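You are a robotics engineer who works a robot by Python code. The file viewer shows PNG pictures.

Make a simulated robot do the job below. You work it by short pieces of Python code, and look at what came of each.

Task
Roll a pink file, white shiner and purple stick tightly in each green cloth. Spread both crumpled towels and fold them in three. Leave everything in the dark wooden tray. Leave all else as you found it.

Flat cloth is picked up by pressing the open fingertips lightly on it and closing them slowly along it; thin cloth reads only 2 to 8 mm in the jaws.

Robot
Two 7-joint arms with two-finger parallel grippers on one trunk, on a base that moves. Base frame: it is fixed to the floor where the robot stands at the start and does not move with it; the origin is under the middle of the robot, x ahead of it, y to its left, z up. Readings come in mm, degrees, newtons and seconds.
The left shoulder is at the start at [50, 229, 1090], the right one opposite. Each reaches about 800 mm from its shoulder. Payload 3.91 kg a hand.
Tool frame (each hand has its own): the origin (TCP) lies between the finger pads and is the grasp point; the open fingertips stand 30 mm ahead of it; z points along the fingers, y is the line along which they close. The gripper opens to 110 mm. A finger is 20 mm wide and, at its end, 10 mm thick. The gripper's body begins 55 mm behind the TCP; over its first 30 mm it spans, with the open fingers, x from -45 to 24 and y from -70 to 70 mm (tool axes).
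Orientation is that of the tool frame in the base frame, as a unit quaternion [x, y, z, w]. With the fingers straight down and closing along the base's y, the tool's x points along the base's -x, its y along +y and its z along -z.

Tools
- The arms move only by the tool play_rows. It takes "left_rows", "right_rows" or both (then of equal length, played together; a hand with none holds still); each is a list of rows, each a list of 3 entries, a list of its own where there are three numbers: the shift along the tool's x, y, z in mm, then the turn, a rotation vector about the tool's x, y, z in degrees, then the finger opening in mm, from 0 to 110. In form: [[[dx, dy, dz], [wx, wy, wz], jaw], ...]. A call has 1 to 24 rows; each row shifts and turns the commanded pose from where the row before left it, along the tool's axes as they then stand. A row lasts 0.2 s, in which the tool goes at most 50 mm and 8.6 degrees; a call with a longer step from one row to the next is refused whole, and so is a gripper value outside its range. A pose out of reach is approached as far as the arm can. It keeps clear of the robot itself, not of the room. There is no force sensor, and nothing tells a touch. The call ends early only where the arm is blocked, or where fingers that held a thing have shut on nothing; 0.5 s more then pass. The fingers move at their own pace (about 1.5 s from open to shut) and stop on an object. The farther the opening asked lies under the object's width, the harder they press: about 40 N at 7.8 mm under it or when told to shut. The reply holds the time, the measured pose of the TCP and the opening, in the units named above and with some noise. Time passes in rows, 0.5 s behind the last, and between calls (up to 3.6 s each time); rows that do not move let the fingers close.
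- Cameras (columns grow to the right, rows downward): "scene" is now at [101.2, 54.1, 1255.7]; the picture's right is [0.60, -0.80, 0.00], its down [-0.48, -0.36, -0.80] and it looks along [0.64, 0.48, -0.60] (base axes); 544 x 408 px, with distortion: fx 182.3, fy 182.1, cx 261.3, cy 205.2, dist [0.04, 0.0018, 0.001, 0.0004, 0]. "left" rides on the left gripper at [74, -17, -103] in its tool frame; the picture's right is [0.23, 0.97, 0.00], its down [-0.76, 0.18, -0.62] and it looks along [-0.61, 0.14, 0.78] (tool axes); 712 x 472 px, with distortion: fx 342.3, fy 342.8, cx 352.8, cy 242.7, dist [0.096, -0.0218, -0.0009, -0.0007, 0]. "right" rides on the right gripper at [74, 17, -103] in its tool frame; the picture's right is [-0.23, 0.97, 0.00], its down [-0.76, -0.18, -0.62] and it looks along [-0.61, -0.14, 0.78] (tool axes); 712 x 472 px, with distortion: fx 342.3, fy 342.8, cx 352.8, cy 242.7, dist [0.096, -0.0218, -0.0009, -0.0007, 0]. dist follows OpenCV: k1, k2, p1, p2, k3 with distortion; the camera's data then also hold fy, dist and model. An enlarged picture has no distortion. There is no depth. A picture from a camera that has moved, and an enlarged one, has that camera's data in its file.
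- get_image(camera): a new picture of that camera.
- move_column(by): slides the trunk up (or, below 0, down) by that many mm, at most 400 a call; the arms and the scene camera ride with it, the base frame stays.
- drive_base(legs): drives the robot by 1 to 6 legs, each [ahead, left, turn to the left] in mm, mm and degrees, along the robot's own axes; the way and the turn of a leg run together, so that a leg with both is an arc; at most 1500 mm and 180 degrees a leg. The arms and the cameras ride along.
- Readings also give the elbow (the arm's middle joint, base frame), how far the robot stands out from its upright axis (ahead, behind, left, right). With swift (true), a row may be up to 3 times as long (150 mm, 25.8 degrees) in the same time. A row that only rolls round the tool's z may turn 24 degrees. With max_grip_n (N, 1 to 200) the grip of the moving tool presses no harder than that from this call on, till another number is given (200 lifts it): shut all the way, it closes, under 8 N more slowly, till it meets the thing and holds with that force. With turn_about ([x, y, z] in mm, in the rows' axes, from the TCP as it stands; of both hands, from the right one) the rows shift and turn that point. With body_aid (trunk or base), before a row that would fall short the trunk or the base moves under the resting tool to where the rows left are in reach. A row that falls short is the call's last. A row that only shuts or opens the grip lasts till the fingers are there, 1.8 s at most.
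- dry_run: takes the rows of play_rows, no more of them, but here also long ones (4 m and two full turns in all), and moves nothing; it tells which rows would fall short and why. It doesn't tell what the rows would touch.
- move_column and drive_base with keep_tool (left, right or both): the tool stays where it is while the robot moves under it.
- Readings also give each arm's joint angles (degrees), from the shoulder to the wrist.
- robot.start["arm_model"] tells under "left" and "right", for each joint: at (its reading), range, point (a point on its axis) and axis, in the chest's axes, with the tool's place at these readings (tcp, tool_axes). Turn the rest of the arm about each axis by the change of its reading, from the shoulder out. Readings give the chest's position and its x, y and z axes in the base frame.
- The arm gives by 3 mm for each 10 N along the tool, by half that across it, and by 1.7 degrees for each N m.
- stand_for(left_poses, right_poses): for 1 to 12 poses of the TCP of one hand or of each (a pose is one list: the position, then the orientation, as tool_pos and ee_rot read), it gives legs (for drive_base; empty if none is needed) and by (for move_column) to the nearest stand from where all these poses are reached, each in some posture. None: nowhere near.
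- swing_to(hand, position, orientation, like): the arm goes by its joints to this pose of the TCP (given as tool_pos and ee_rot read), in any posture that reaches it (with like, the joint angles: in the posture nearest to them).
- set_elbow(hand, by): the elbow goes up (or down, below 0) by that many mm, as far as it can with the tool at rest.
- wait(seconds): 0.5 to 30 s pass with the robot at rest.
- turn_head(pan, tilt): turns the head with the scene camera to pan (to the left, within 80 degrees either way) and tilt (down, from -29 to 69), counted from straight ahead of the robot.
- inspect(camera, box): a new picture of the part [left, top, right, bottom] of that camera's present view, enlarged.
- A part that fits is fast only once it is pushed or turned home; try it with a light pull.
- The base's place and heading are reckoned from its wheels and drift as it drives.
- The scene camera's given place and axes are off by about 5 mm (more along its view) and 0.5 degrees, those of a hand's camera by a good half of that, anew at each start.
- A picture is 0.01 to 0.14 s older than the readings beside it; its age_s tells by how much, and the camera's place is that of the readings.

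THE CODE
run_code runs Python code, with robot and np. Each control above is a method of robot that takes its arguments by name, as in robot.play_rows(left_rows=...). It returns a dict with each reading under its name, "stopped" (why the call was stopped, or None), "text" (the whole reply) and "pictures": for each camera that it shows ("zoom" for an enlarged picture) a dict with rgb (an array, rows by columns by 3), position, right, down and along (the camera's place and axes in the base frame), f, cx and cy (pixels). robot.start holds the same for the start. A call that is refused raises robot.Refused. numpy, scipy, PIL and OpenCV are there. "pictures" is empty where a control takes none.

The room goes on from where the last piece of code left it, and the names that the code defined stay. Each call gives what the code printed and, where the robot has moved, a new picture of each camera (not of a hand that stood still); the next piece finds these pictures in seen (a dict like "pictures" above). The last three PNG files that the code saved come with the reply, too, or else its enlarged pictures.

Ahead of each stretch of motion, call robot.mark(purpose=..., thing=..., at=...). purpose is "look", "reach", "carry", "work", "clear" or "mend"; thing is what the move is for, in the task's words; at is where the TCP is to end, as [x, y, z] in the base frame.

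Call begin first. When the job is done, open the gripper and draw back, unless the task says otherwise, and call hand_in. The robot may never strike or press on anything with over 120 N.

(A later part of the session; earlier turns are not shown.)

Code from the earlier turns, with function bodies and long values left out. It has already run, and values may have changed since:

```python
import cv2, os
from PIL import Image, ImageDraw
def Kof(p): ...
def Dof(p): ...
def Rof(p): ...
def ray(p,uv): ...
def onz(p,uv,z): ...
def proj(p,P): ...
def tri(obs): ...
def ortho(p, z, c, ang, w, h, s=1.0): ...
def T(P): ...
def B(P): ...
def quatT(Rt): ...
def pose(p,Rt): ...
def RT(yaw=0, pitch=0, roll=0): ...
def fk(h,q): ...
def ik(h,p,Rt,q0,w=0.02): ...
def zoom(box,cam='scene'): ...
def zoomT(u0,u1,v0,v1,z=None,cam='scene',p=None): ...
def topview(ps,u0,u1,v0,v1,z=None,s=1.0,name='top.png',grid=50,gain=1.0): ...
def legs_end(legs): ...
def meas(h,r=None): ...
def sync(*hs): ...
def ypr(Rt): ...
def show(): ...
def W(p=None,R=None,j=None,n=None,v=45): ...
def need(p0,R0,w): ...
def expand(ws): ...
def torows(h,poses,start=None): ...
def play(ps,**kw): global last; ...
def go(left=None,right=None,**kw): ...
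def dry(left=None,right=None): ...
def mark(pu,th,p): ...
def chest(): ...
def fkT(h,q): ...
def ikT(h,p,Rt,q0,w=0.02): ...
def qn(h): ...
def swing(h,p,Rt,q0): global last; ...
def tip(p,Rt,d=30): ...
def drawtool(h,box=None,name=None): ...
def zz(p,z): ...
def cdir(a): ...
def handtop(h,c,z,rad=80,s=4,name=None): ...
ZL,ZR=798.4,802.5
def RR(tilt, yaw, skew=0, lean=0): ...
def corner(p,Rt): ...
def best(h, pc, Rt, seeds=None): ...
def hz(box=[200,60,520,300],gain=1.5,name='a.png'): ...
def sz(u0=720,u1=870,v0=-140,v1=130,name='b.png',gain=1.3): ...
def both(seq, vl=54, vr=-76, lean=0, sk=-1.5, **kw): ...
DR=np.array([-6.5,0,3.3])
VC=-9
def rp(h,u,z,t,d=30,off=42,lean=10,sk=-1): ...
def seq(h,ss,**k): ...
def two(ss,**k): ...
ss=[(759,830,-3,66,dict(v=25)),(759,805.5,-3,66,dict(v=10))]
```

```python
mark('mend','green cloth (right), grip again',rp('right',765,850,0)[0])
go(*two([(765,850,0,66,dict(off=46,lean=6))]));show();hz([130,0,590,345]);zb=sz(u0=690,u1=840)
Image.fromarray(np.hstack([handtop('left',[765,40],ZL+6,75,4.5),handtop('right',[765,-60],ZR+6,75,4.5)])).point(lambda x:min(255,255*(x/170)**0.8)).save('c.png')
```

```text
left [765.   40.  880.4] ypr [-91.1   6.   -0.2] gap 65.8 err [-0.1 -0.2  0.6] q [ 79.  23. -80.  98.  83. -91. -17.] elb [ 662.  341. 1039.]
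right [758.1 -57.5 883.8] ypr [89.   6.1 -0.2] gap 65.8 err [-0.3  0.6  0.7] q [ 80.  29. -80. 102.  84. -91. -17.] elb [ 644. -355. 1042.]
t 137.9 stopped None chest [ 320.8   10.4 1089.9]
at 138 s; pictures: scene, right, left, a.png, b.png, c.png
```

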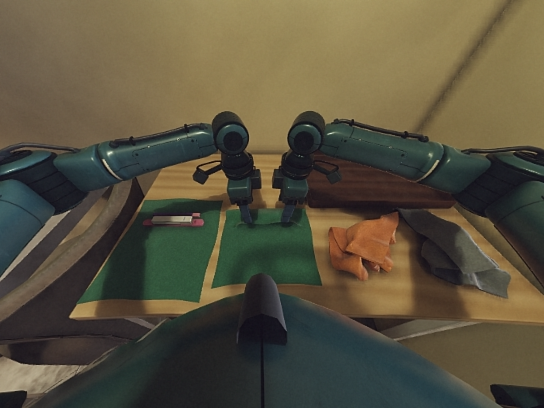

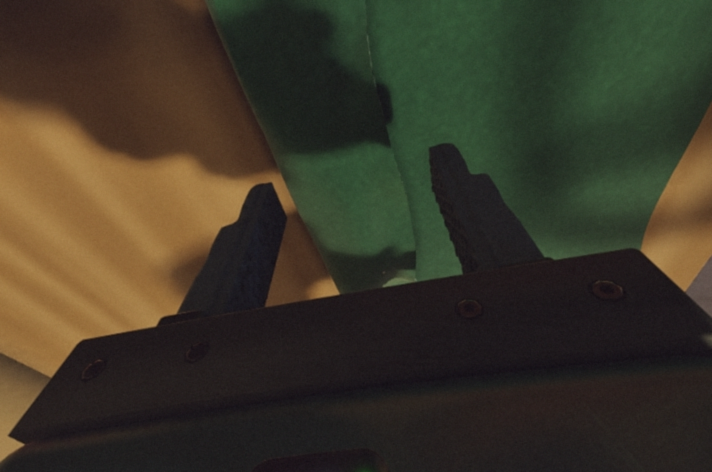

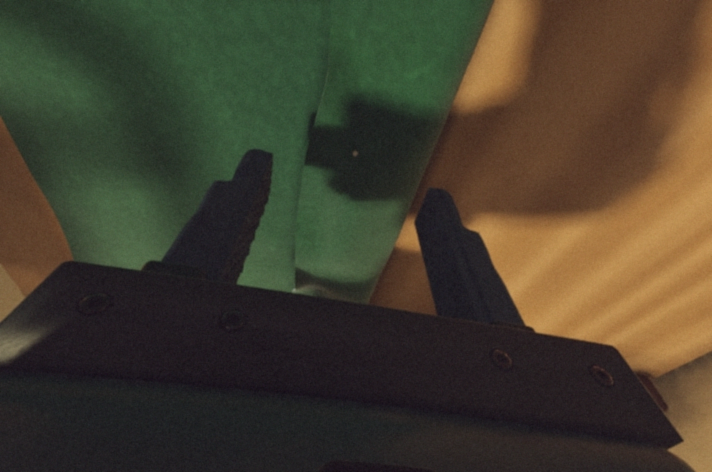

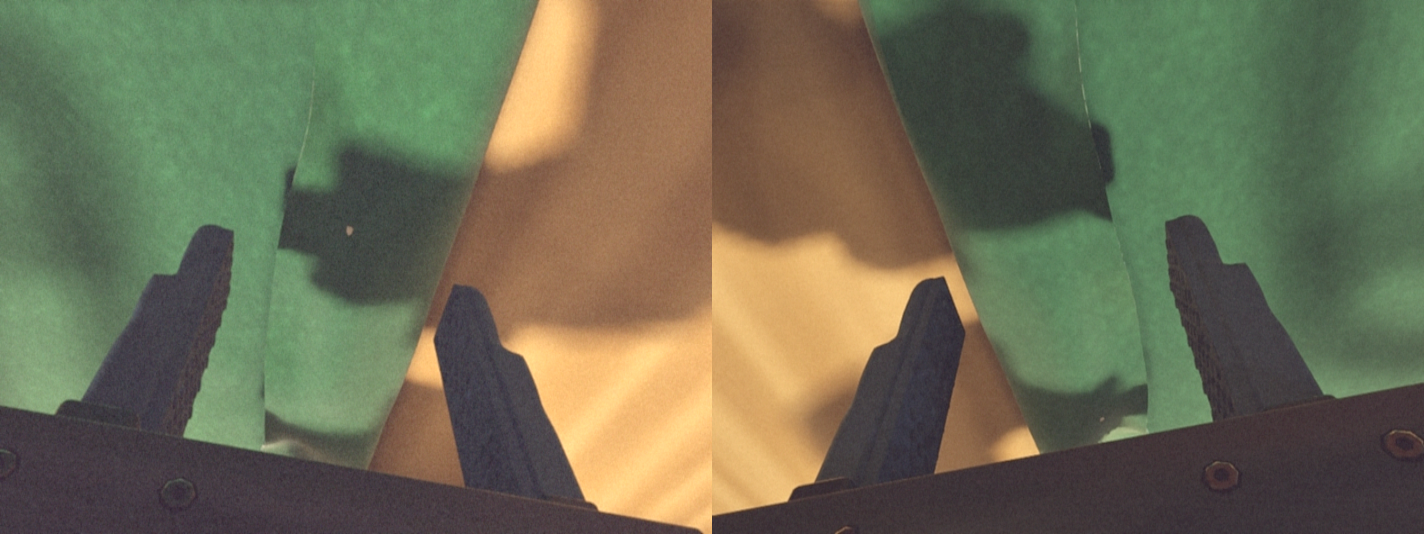

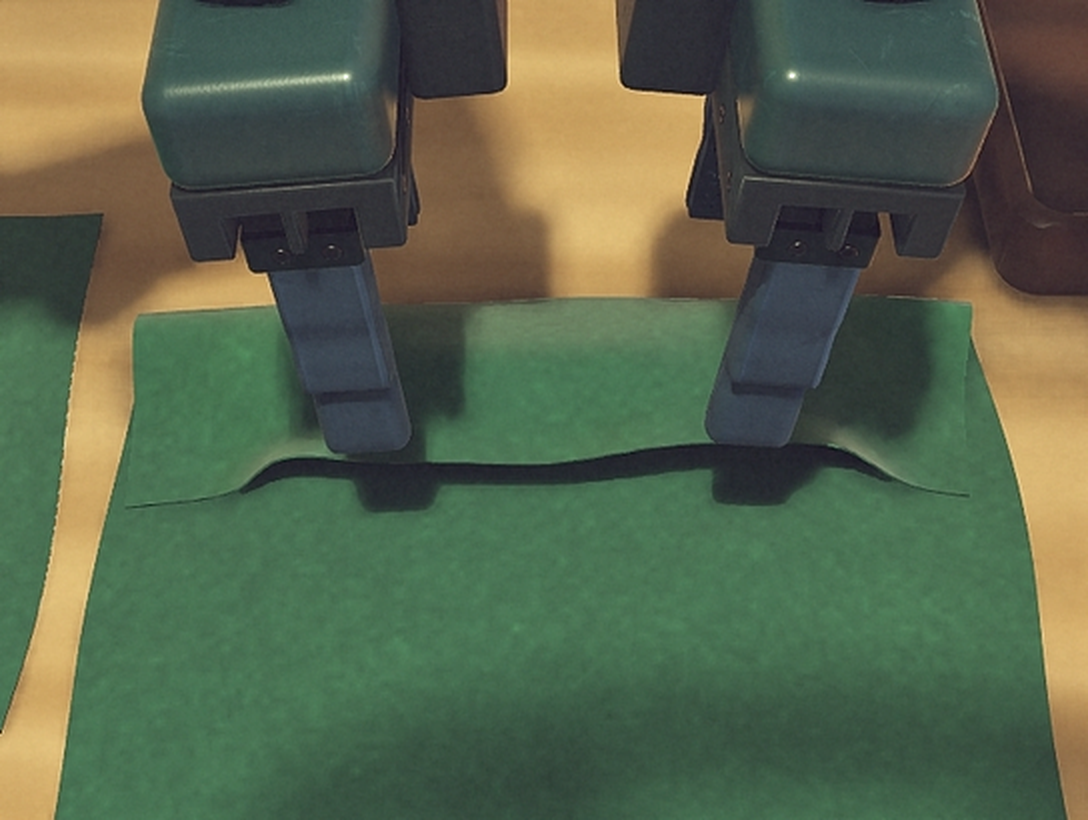

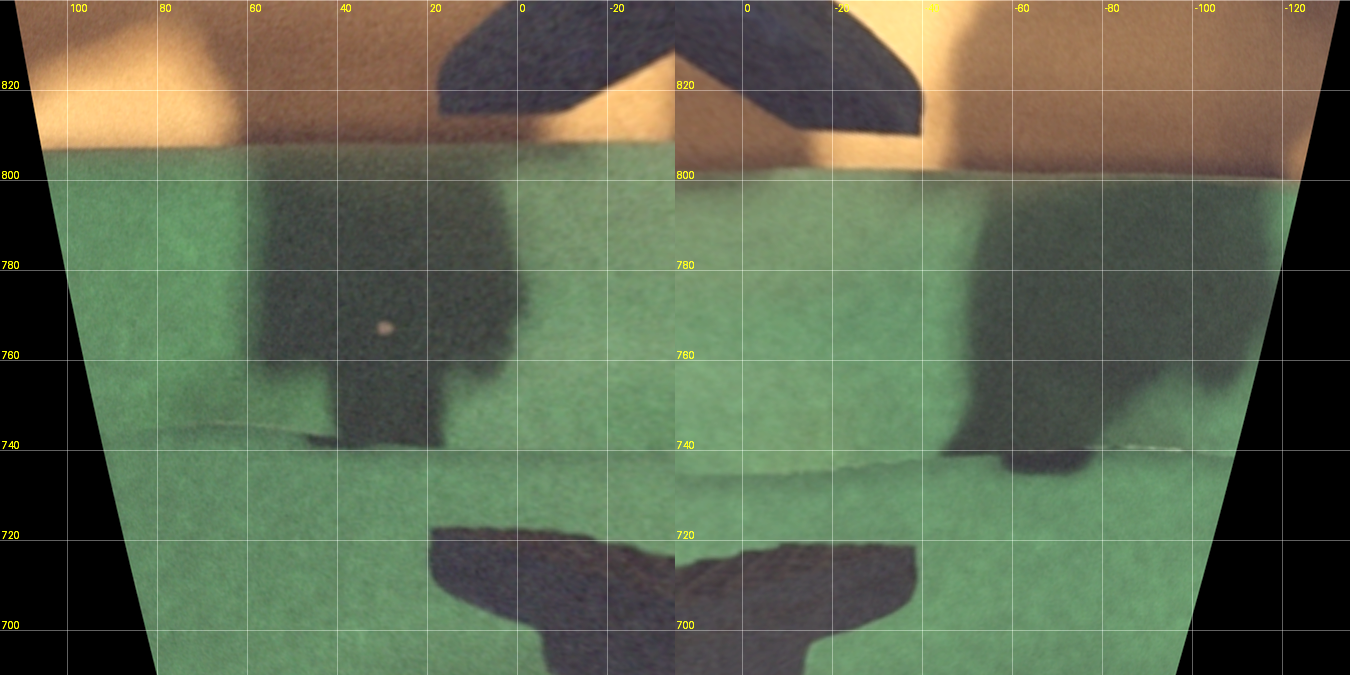

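```python
K=dict(off=47,lean=5,sk=0)
go(*two([(784,825,0,58,dict(v=20)),(784,806,0,58,dict(v=10)),(784,800.5,0,58,dict(v=4))],**K));show();hz([130,0,590,345],name='c.png')
go(*two([(784,800.5,0,52),(784,800.5,0,0)],**K),max_grip_n=15);show();hz([130,0,590,345]);zb=sz(u0=690,u1=840);
```

```text
left [783.8  40.6 830.8] ypr [-90.    5.    0.1] gap 56.7 err [-0.2 -0.1  0.4] q [ 76.  22. -84.  92.  79. -86. -20.] elb [ 662.  332. 1020.]
right [776.9 -58.  834.6] ypr [90.2  5.1  0.2] gap 56.9 err [-0.6  0.6  0.9] q [ 77.  27. -84.  96.  80. -86. -23.] elb [ 645. -344. 1025.]
t 139.7 stopped None chest [ 321.    10.4 1089. ]
left [783.9  40.1 830.4] ypr [-90.3   5.1  -0.1] gap 27.3 err [-0.1 -0.5  0. ] q [ 76.  22. -84.  92.  79. -86. -21.] elb [ 662.  331. 1020.]
right [777.1 -58.8 834. ] ypr [89.9  5.  -0.1] gap 27.3 err [-0.4 -0.2  0.3] q [ 76.  27. -84.  96.  80. -86. -22.] elb [ 645. -345. 1025.]
t 144.2 stopped None chest [ 321.1   10.3 1089. ]
at 145 s; pictures: scene, right, left, c.png, a.png, b.png
```

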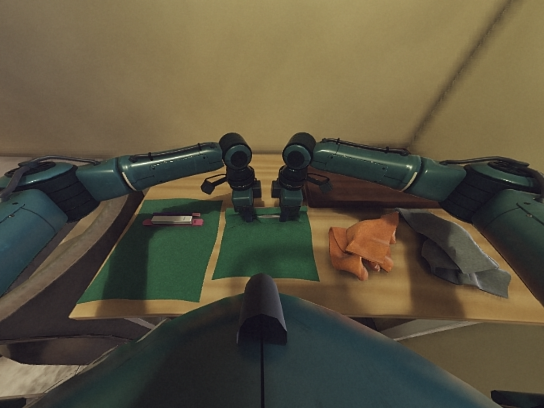

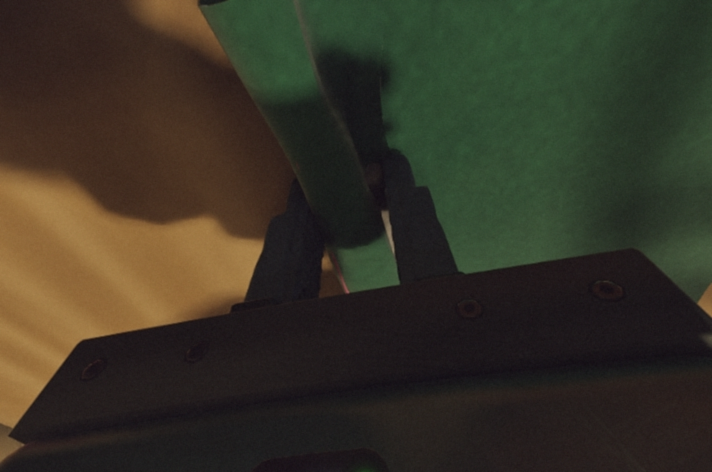

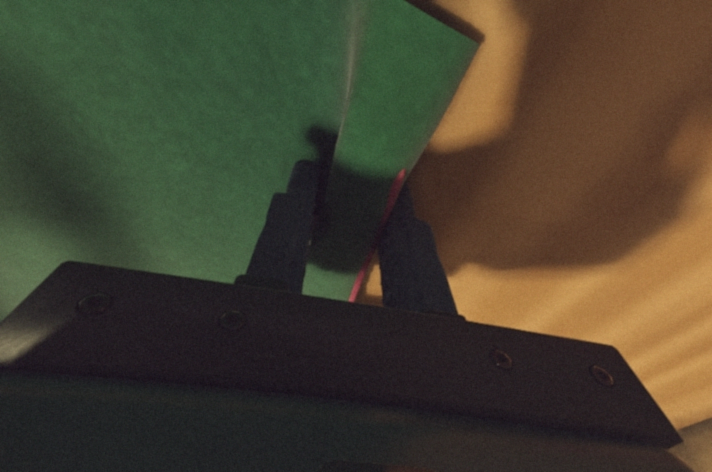

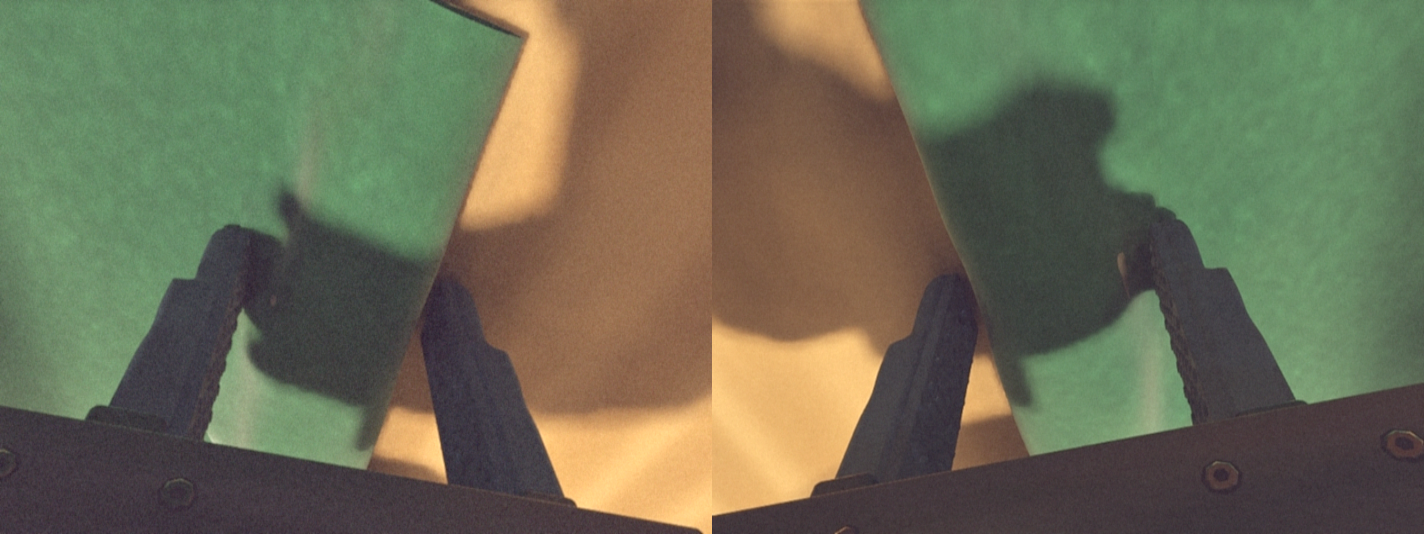

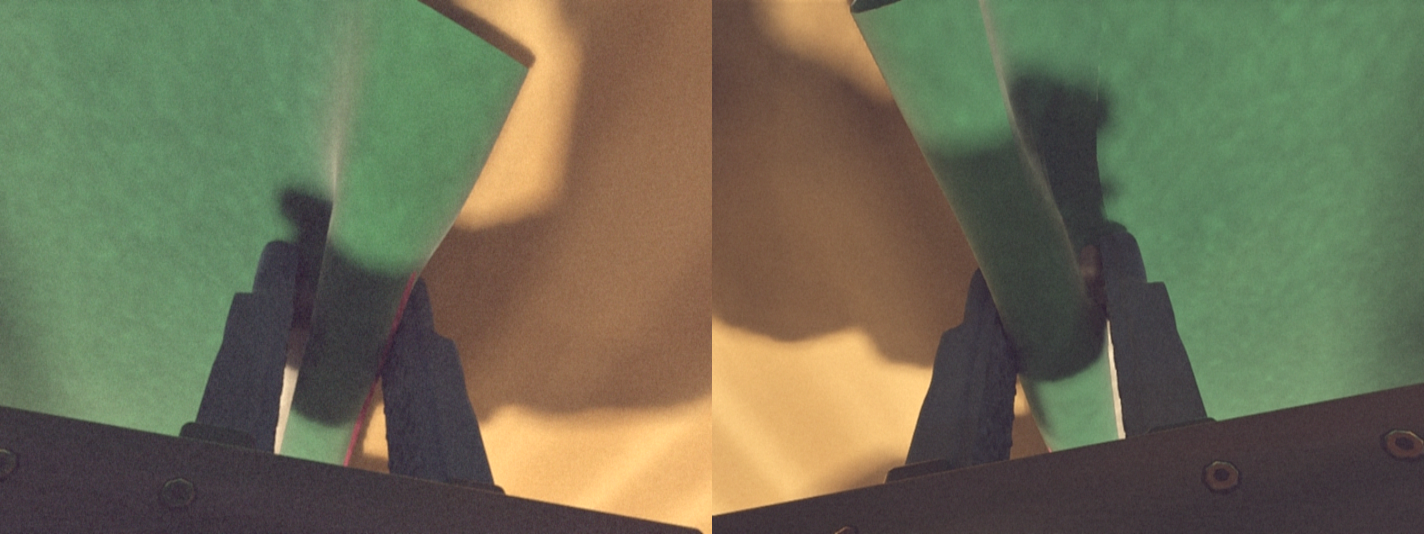

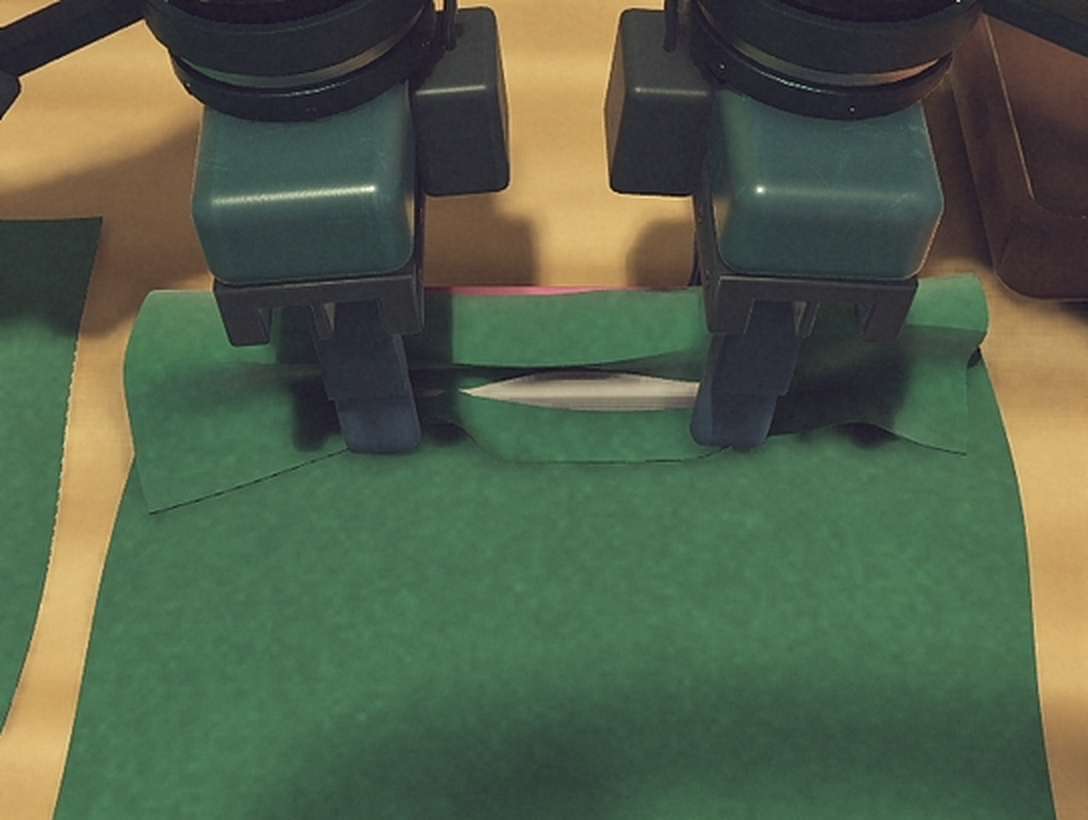

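```python
mark('work','green cloth (right), roll',rp('right',790,836,65)[0])
go(*two([(785,810,15,0),(787,820,33,0),(789,829,50,0),(790,836,65,0)],**K));show();hz([130,0,590,345]);zb=sz(u0=720,u1=870);
```

```text
left [762.4  39.2 848.6] ypr [-94.7   2.4  65.4] gap 27.0 err [-0.5 -1.5 -0. ] q [  72.   24. -108.  123.   -2.  -94.   17.] elb [651. 343. 995.]
right [755.7 -58.  852.3] ypr [ 94.9   2.3 -65. ] gap 27.3 err [-0.7  0.7  0.4] q [  70.   32. -106.  128.   -5.  -90.   13.] elb [ 622. -368.  990.]
t 147.7 stopped None chest [ 320.9   10.4 1090.6]
at 149 s; pictures: scene, right, left, a.png, b.png
```

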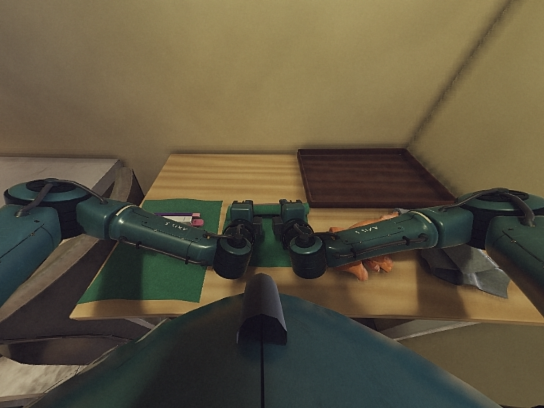

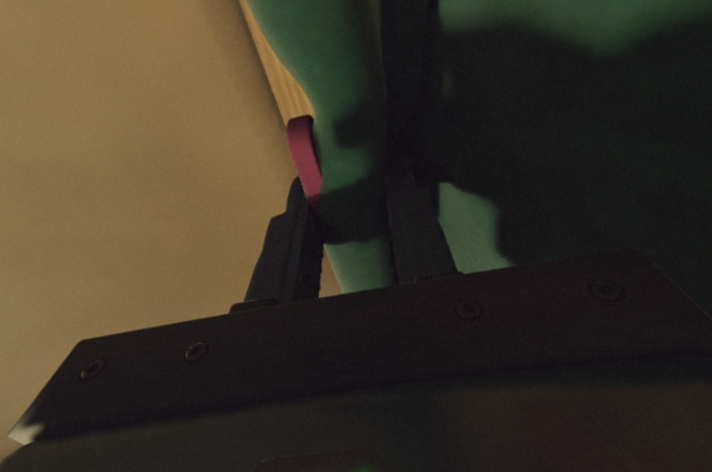

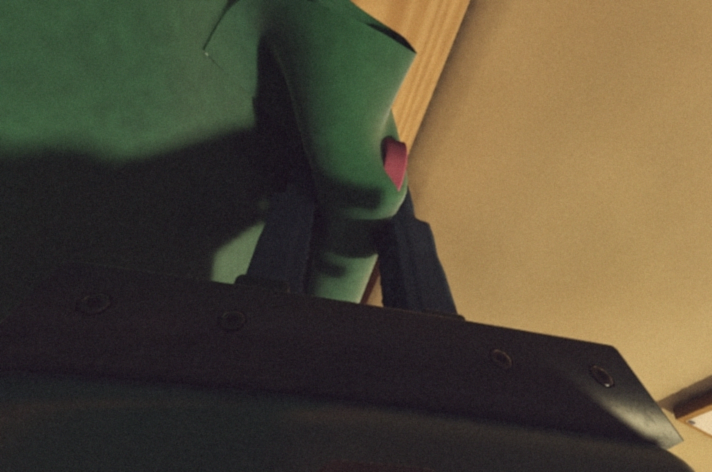

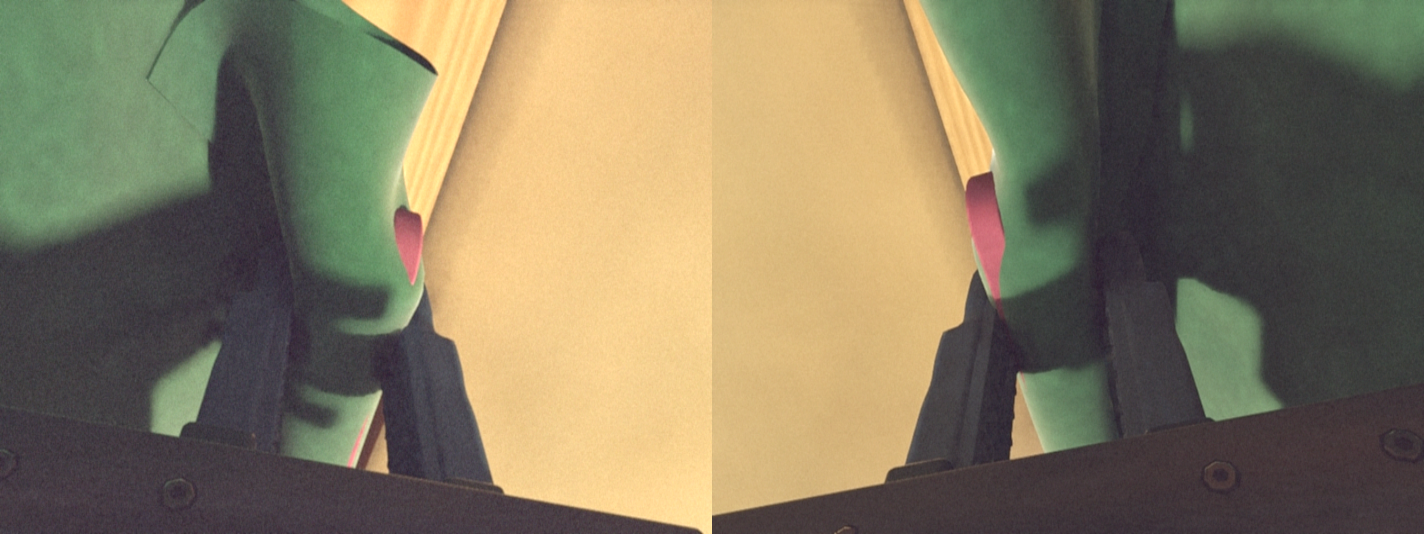

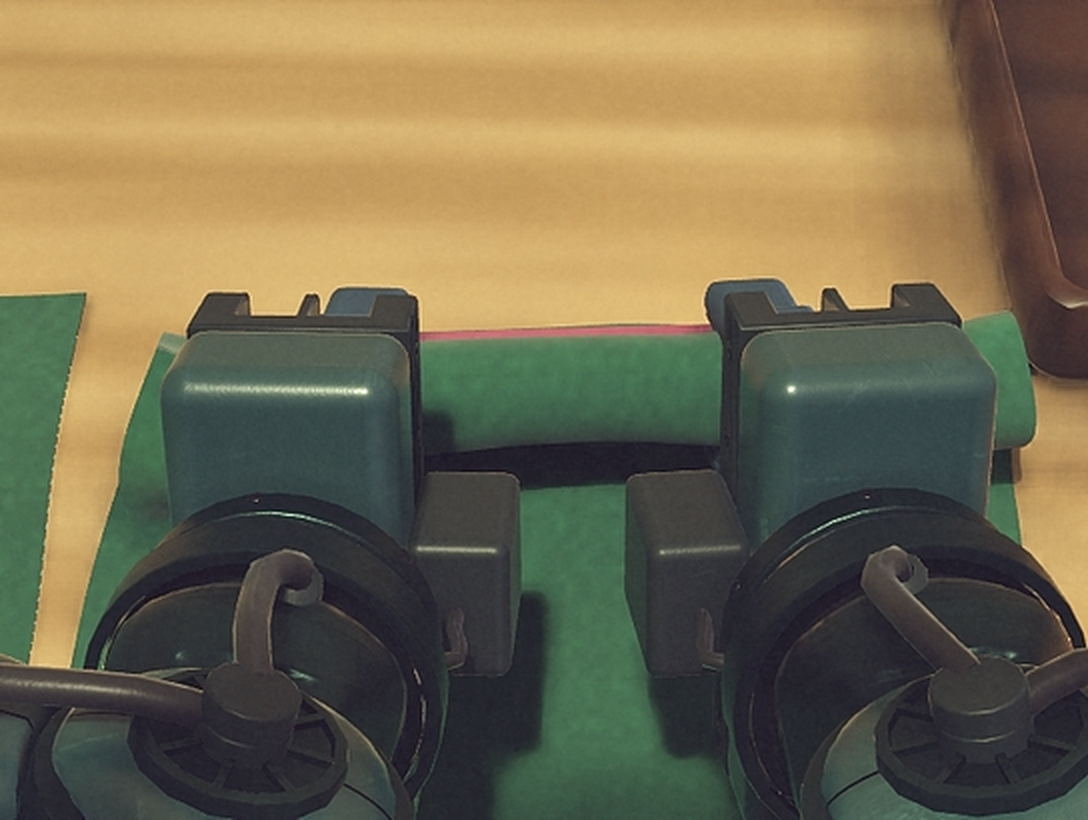

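```python
def hz2(bl=[190,0,470,280],br=[230,0,510,280],g=2.2,name='a.png'):
    ims=[cv2.resize(zoom(b,h)['rgb'],(712,712)) for h,b in(('left',bl),('right',br))]
    Image.fromarray((255*np.clip(np.hstack(ims)/255.*g,0,1)**0.75).astype('u1')).save(name)
hz2()
sz(u0=770,u1=830,v0=-70,v1=50);
```

```text
at 153 s; pictures: a.png, b.png
```

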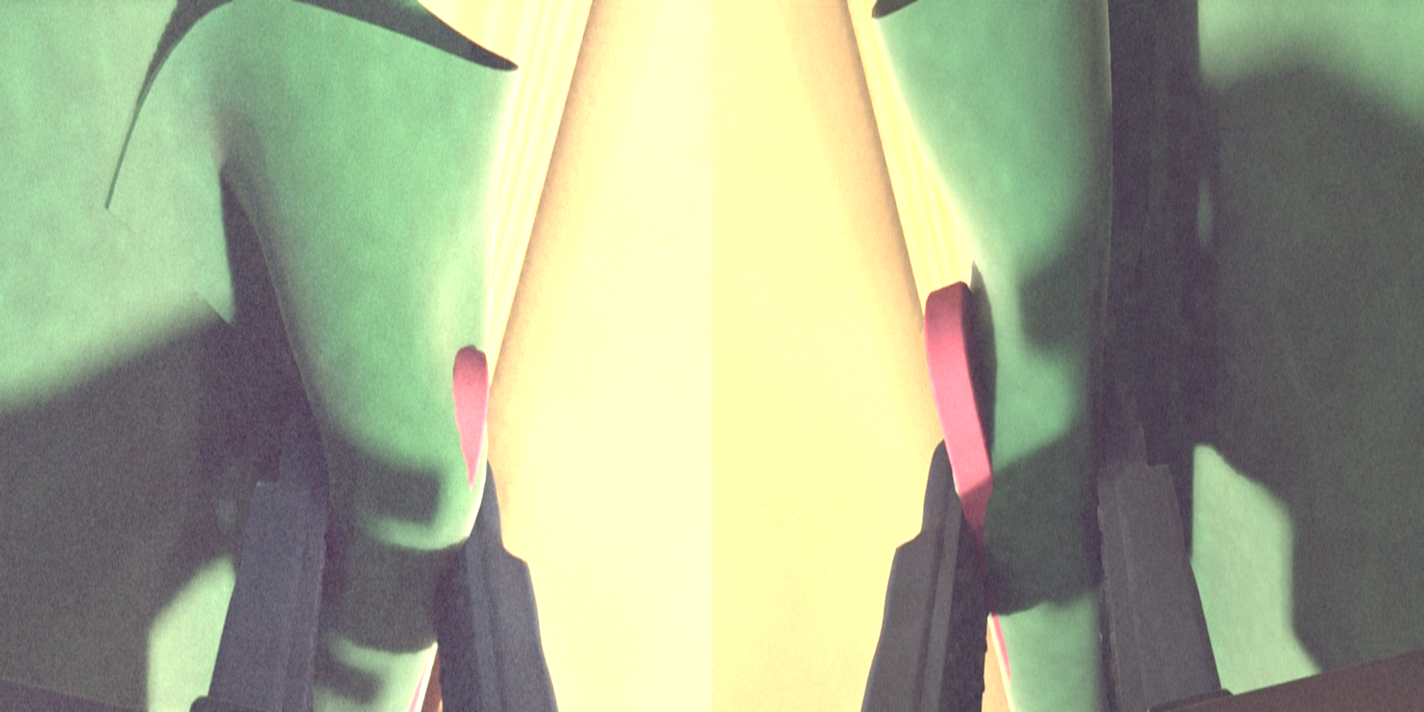

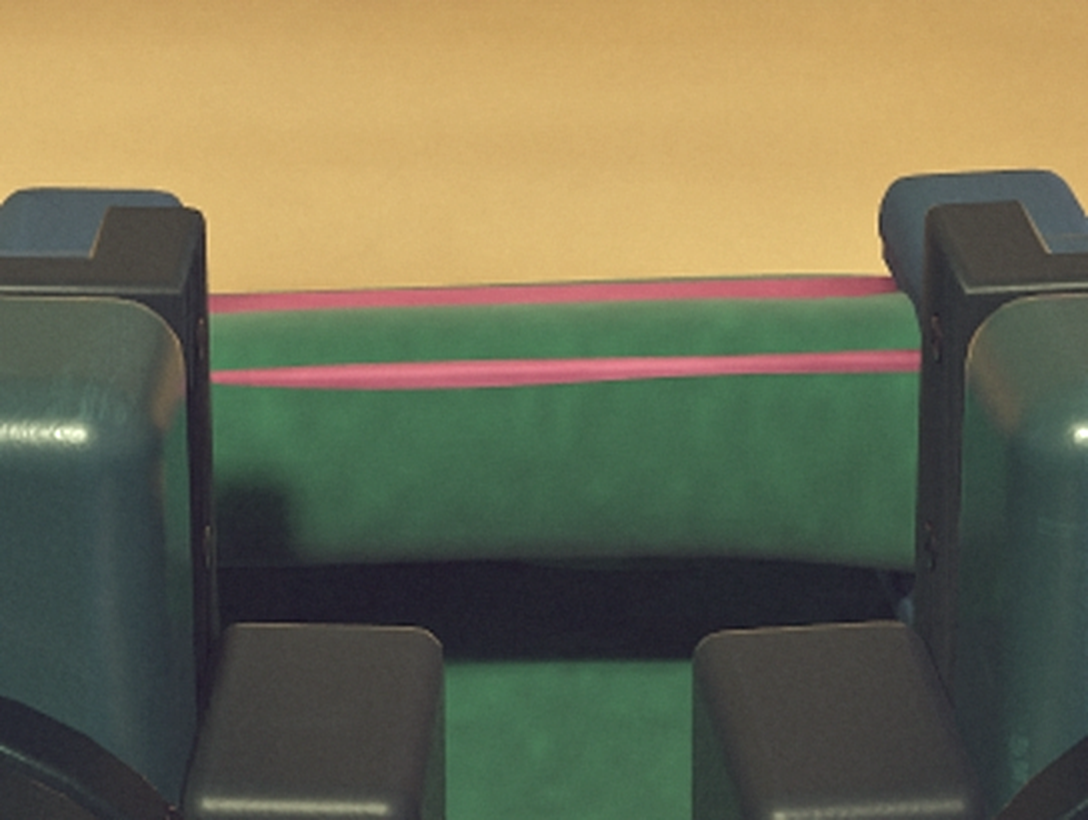

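```python
def ab(c,t,dep,j,**o):
    return (c[0]+dep*np.sin(np.radians(t)),c[1]-dep*np.cos(np.radians(t)),t,j,o)
C=(776.5,842.3)
sl=[ab(C,65,15,38,n=2),ab(C,65,-30,38,v=25),ab(C,42,-36,54),ab(C,20,-36,54),ab(C,-2,-36,54),ab(C,-25,-30,54)]
go(seq('left',sl,**K));show();hz2([130,0,590,345],[130,0,590,345],1.6);zb=sz(u0=720,u1=870);
```

```text
left [802.   40.3 895.5] ypr [-87.9   4.5 -25. ] gap 54.1 err [ 0.1 -0.3 -1.1] q [  80.   11.  -77.   63.  100. -106.  -33.] elb [ 679.  277. 1043.]
right [756.4 -58.2 852.3] ypr [ 94.7   2.4 -65.2] gap 27.3 err [0.  0.4 0.4] q [  70.   32. -106.  128.   -5.  -90.   13.] elb [ 621. -368.  990.]
t 160.7 stopped None chest [ 320.8   10.5 1091. ]
at 162 s; pictures: scene, left, a.png, b.png
```

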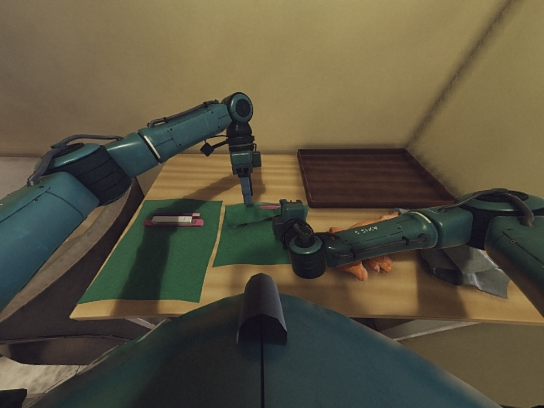

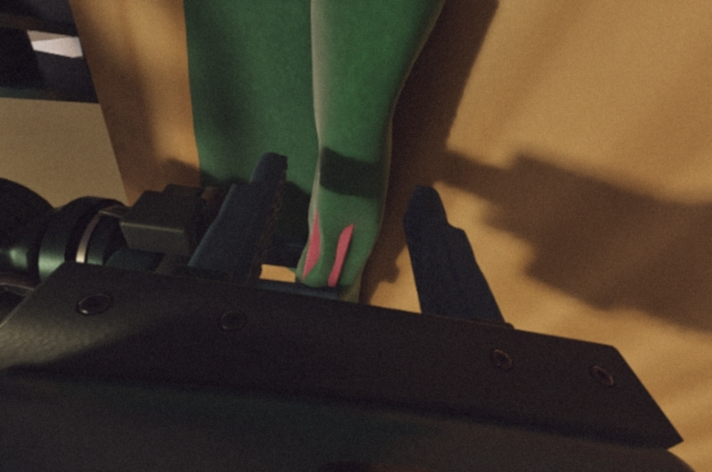

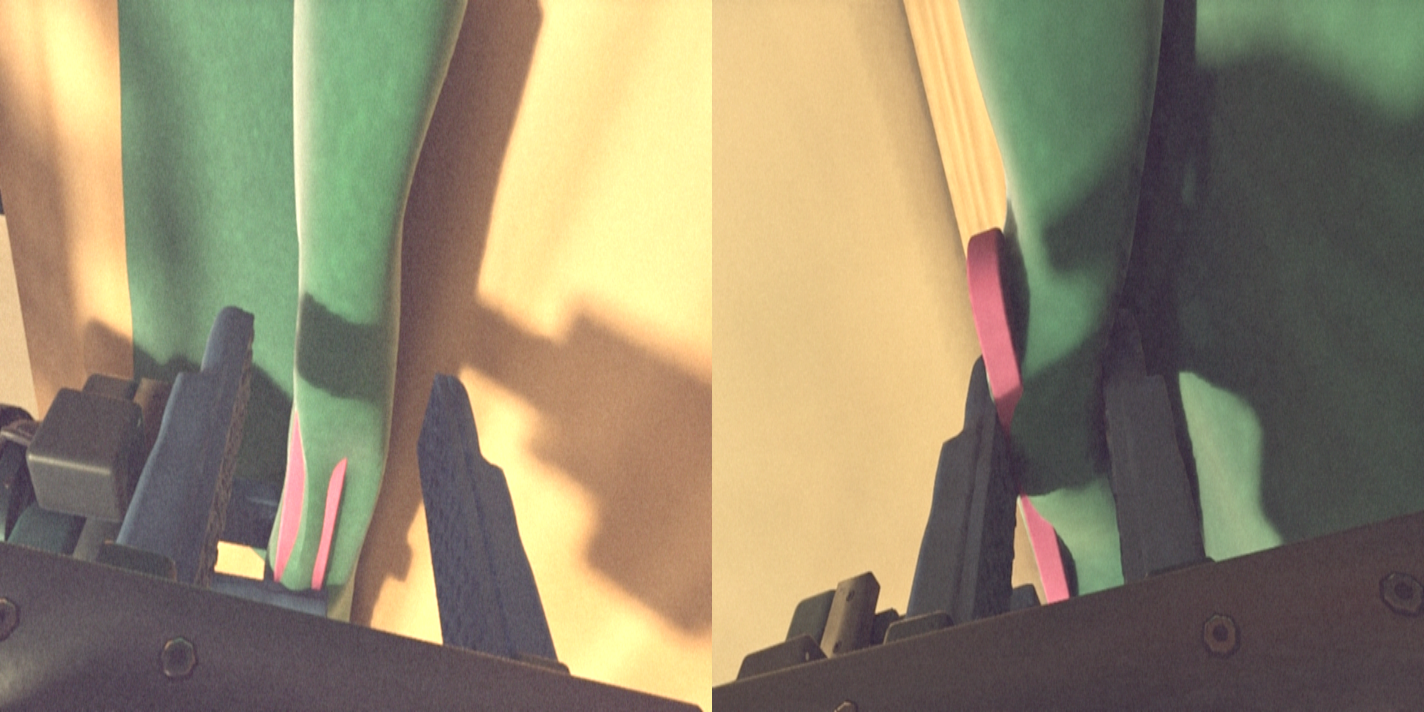

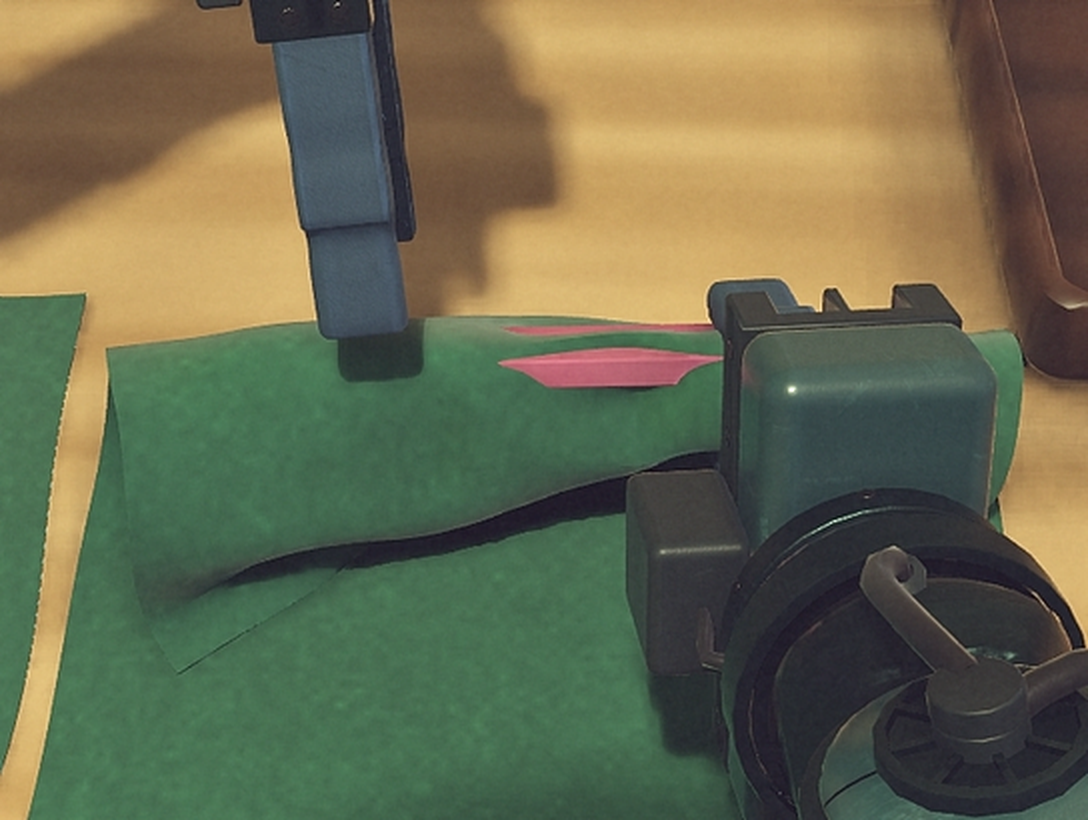

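```python
go(seq('left',[ab(C,-25,17,54,v=18),ab(C,-25,17,0)],**K),max_grip_n=10);show();hz2([130,0,590,345],[130,0,590,345],1.6);zb=sz(u0=700,u1=870);
```

```text
left [781.8  40.6 853.4] ypr [-87.7   4.3 -24.9] gap 22.9 err [-0.2  0.  -0.6] q [  75.   14.  -78.   69.   97. -102.  -31.] elb [ 671.  289. 1017.]
right [755.8 -58.4 852.2] ypr [ 94.7   2.3 -65.1] gap 27.3 err [-0.6  0.2  0.3] q [  70.   32. -106.  128.   -5.  -90.   13.] elb [ 621. -369.  990.]
t 168.9 stopped None chest [ 320.9   10.4 1091. ]
at 170 s; pictures: scene, left, a.png, b.png
```

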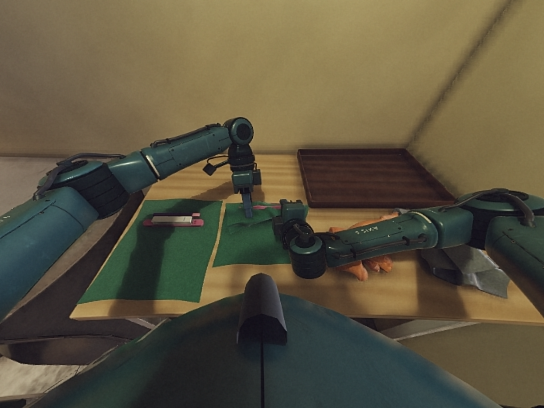

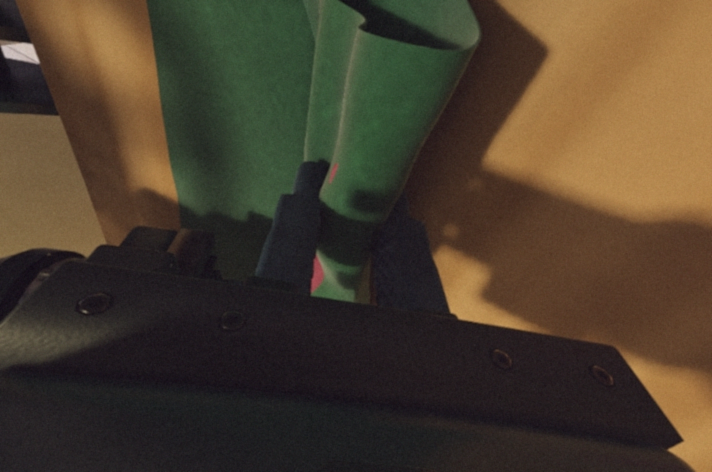

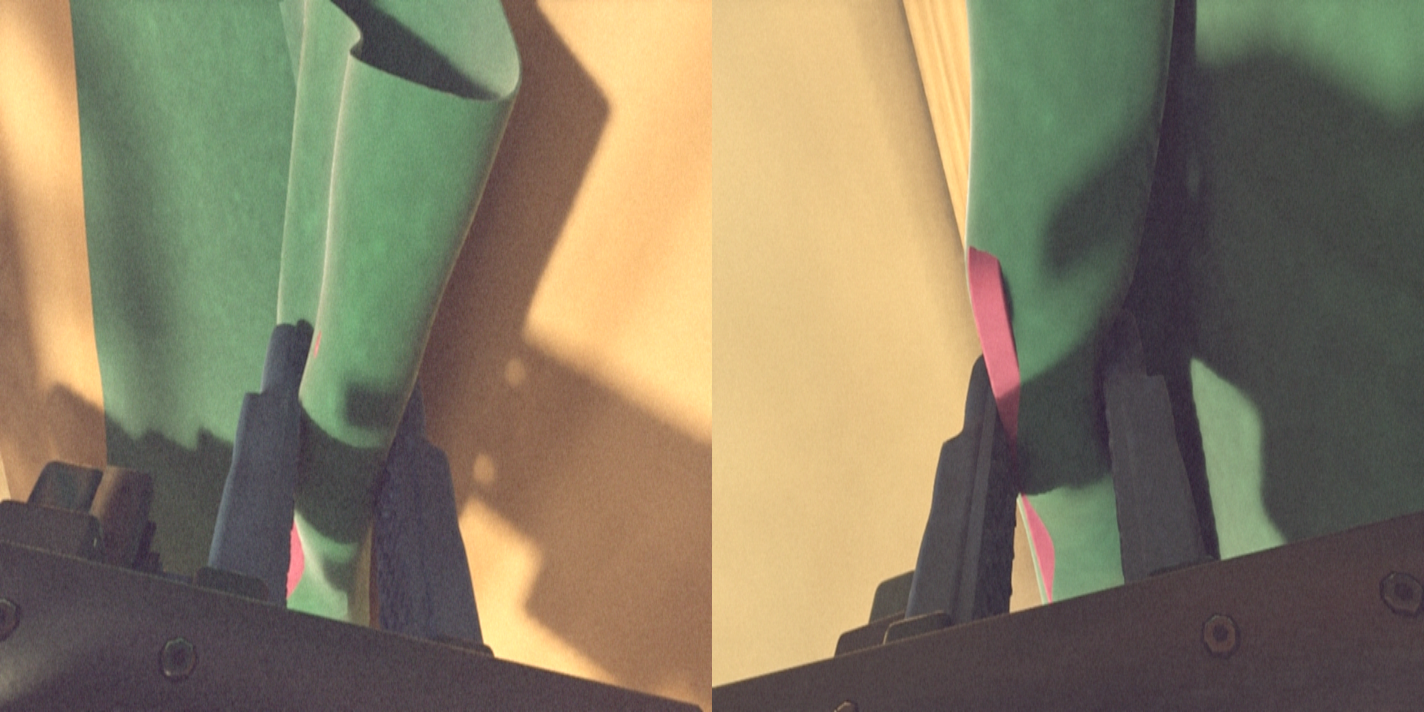

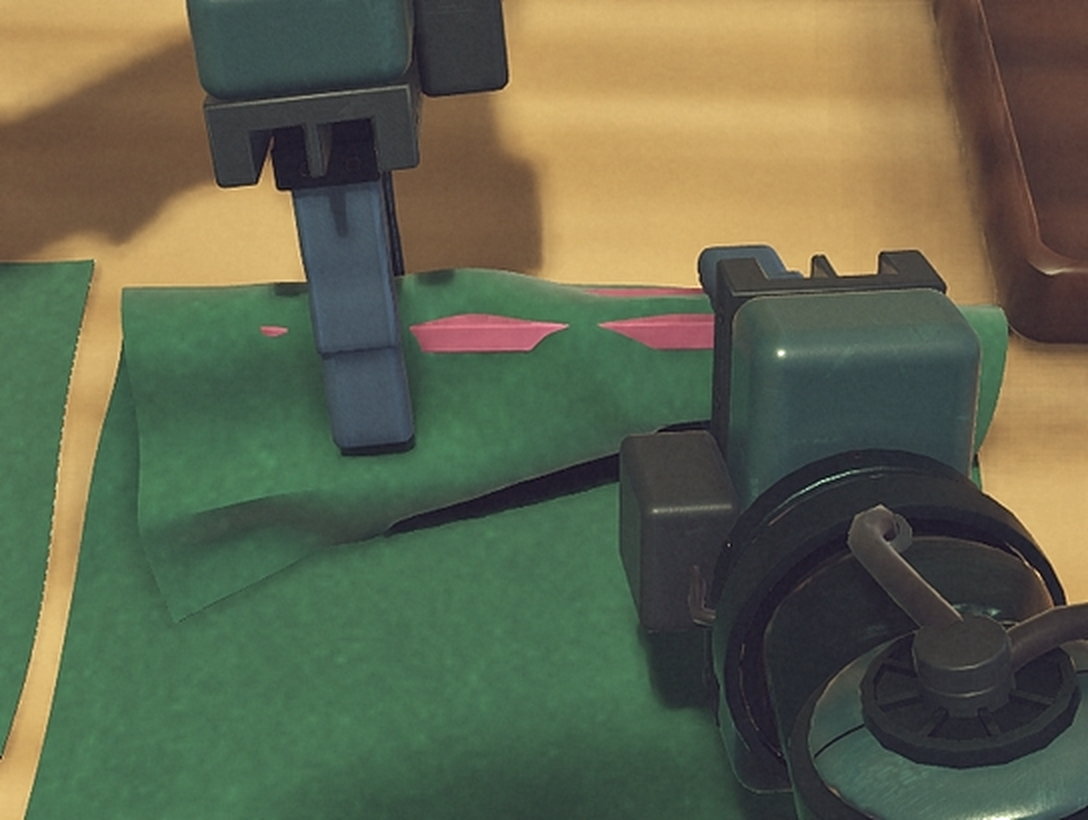

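```python
mark('mend','green cloth (right), set the bundle down',rp('right',812,801,0)[0])
go(seq('left',[ab(C,-25,17,40,n=2),ab(C,-25,-35,40,v=25)],**K))
go(seq('left',[(790,890,-15,40,dict(off=60,lean=3)),None,None,(780,890,0,40,dict(off=70,lean=0))],**K),seq('right',[(795,830,50,0),(801,821,33,0),(808,811,15,0),(812,802,0,0)],**K));show();hz2([130,0,590,345],[130,0,590,345],1.6);zb=sz(u0=700,u1=870);
```

```text
left [779.9  61.  919.2] ypr [-90.1   0.4   0.5] gap 39.8 err [-0.1 -0.  -0.8] q [ 86.  23. -81.  95.  86. -97. -18.] elb [ 667.  339. 1070.]
right [804.7 -58.3 835.8] ypr [90.3  4.9 -0. ] gap 27.3 err [-0.8  0.3  0.6] q [ 78.  24. -84.  89.  81. -86. -27.] elb [ 651. -333. 1029.]
t 174.1 stopped None chest [ 321.    10.1 1089.7]
at 175 s; pictures: scene, right, left, a.png, b.png
```

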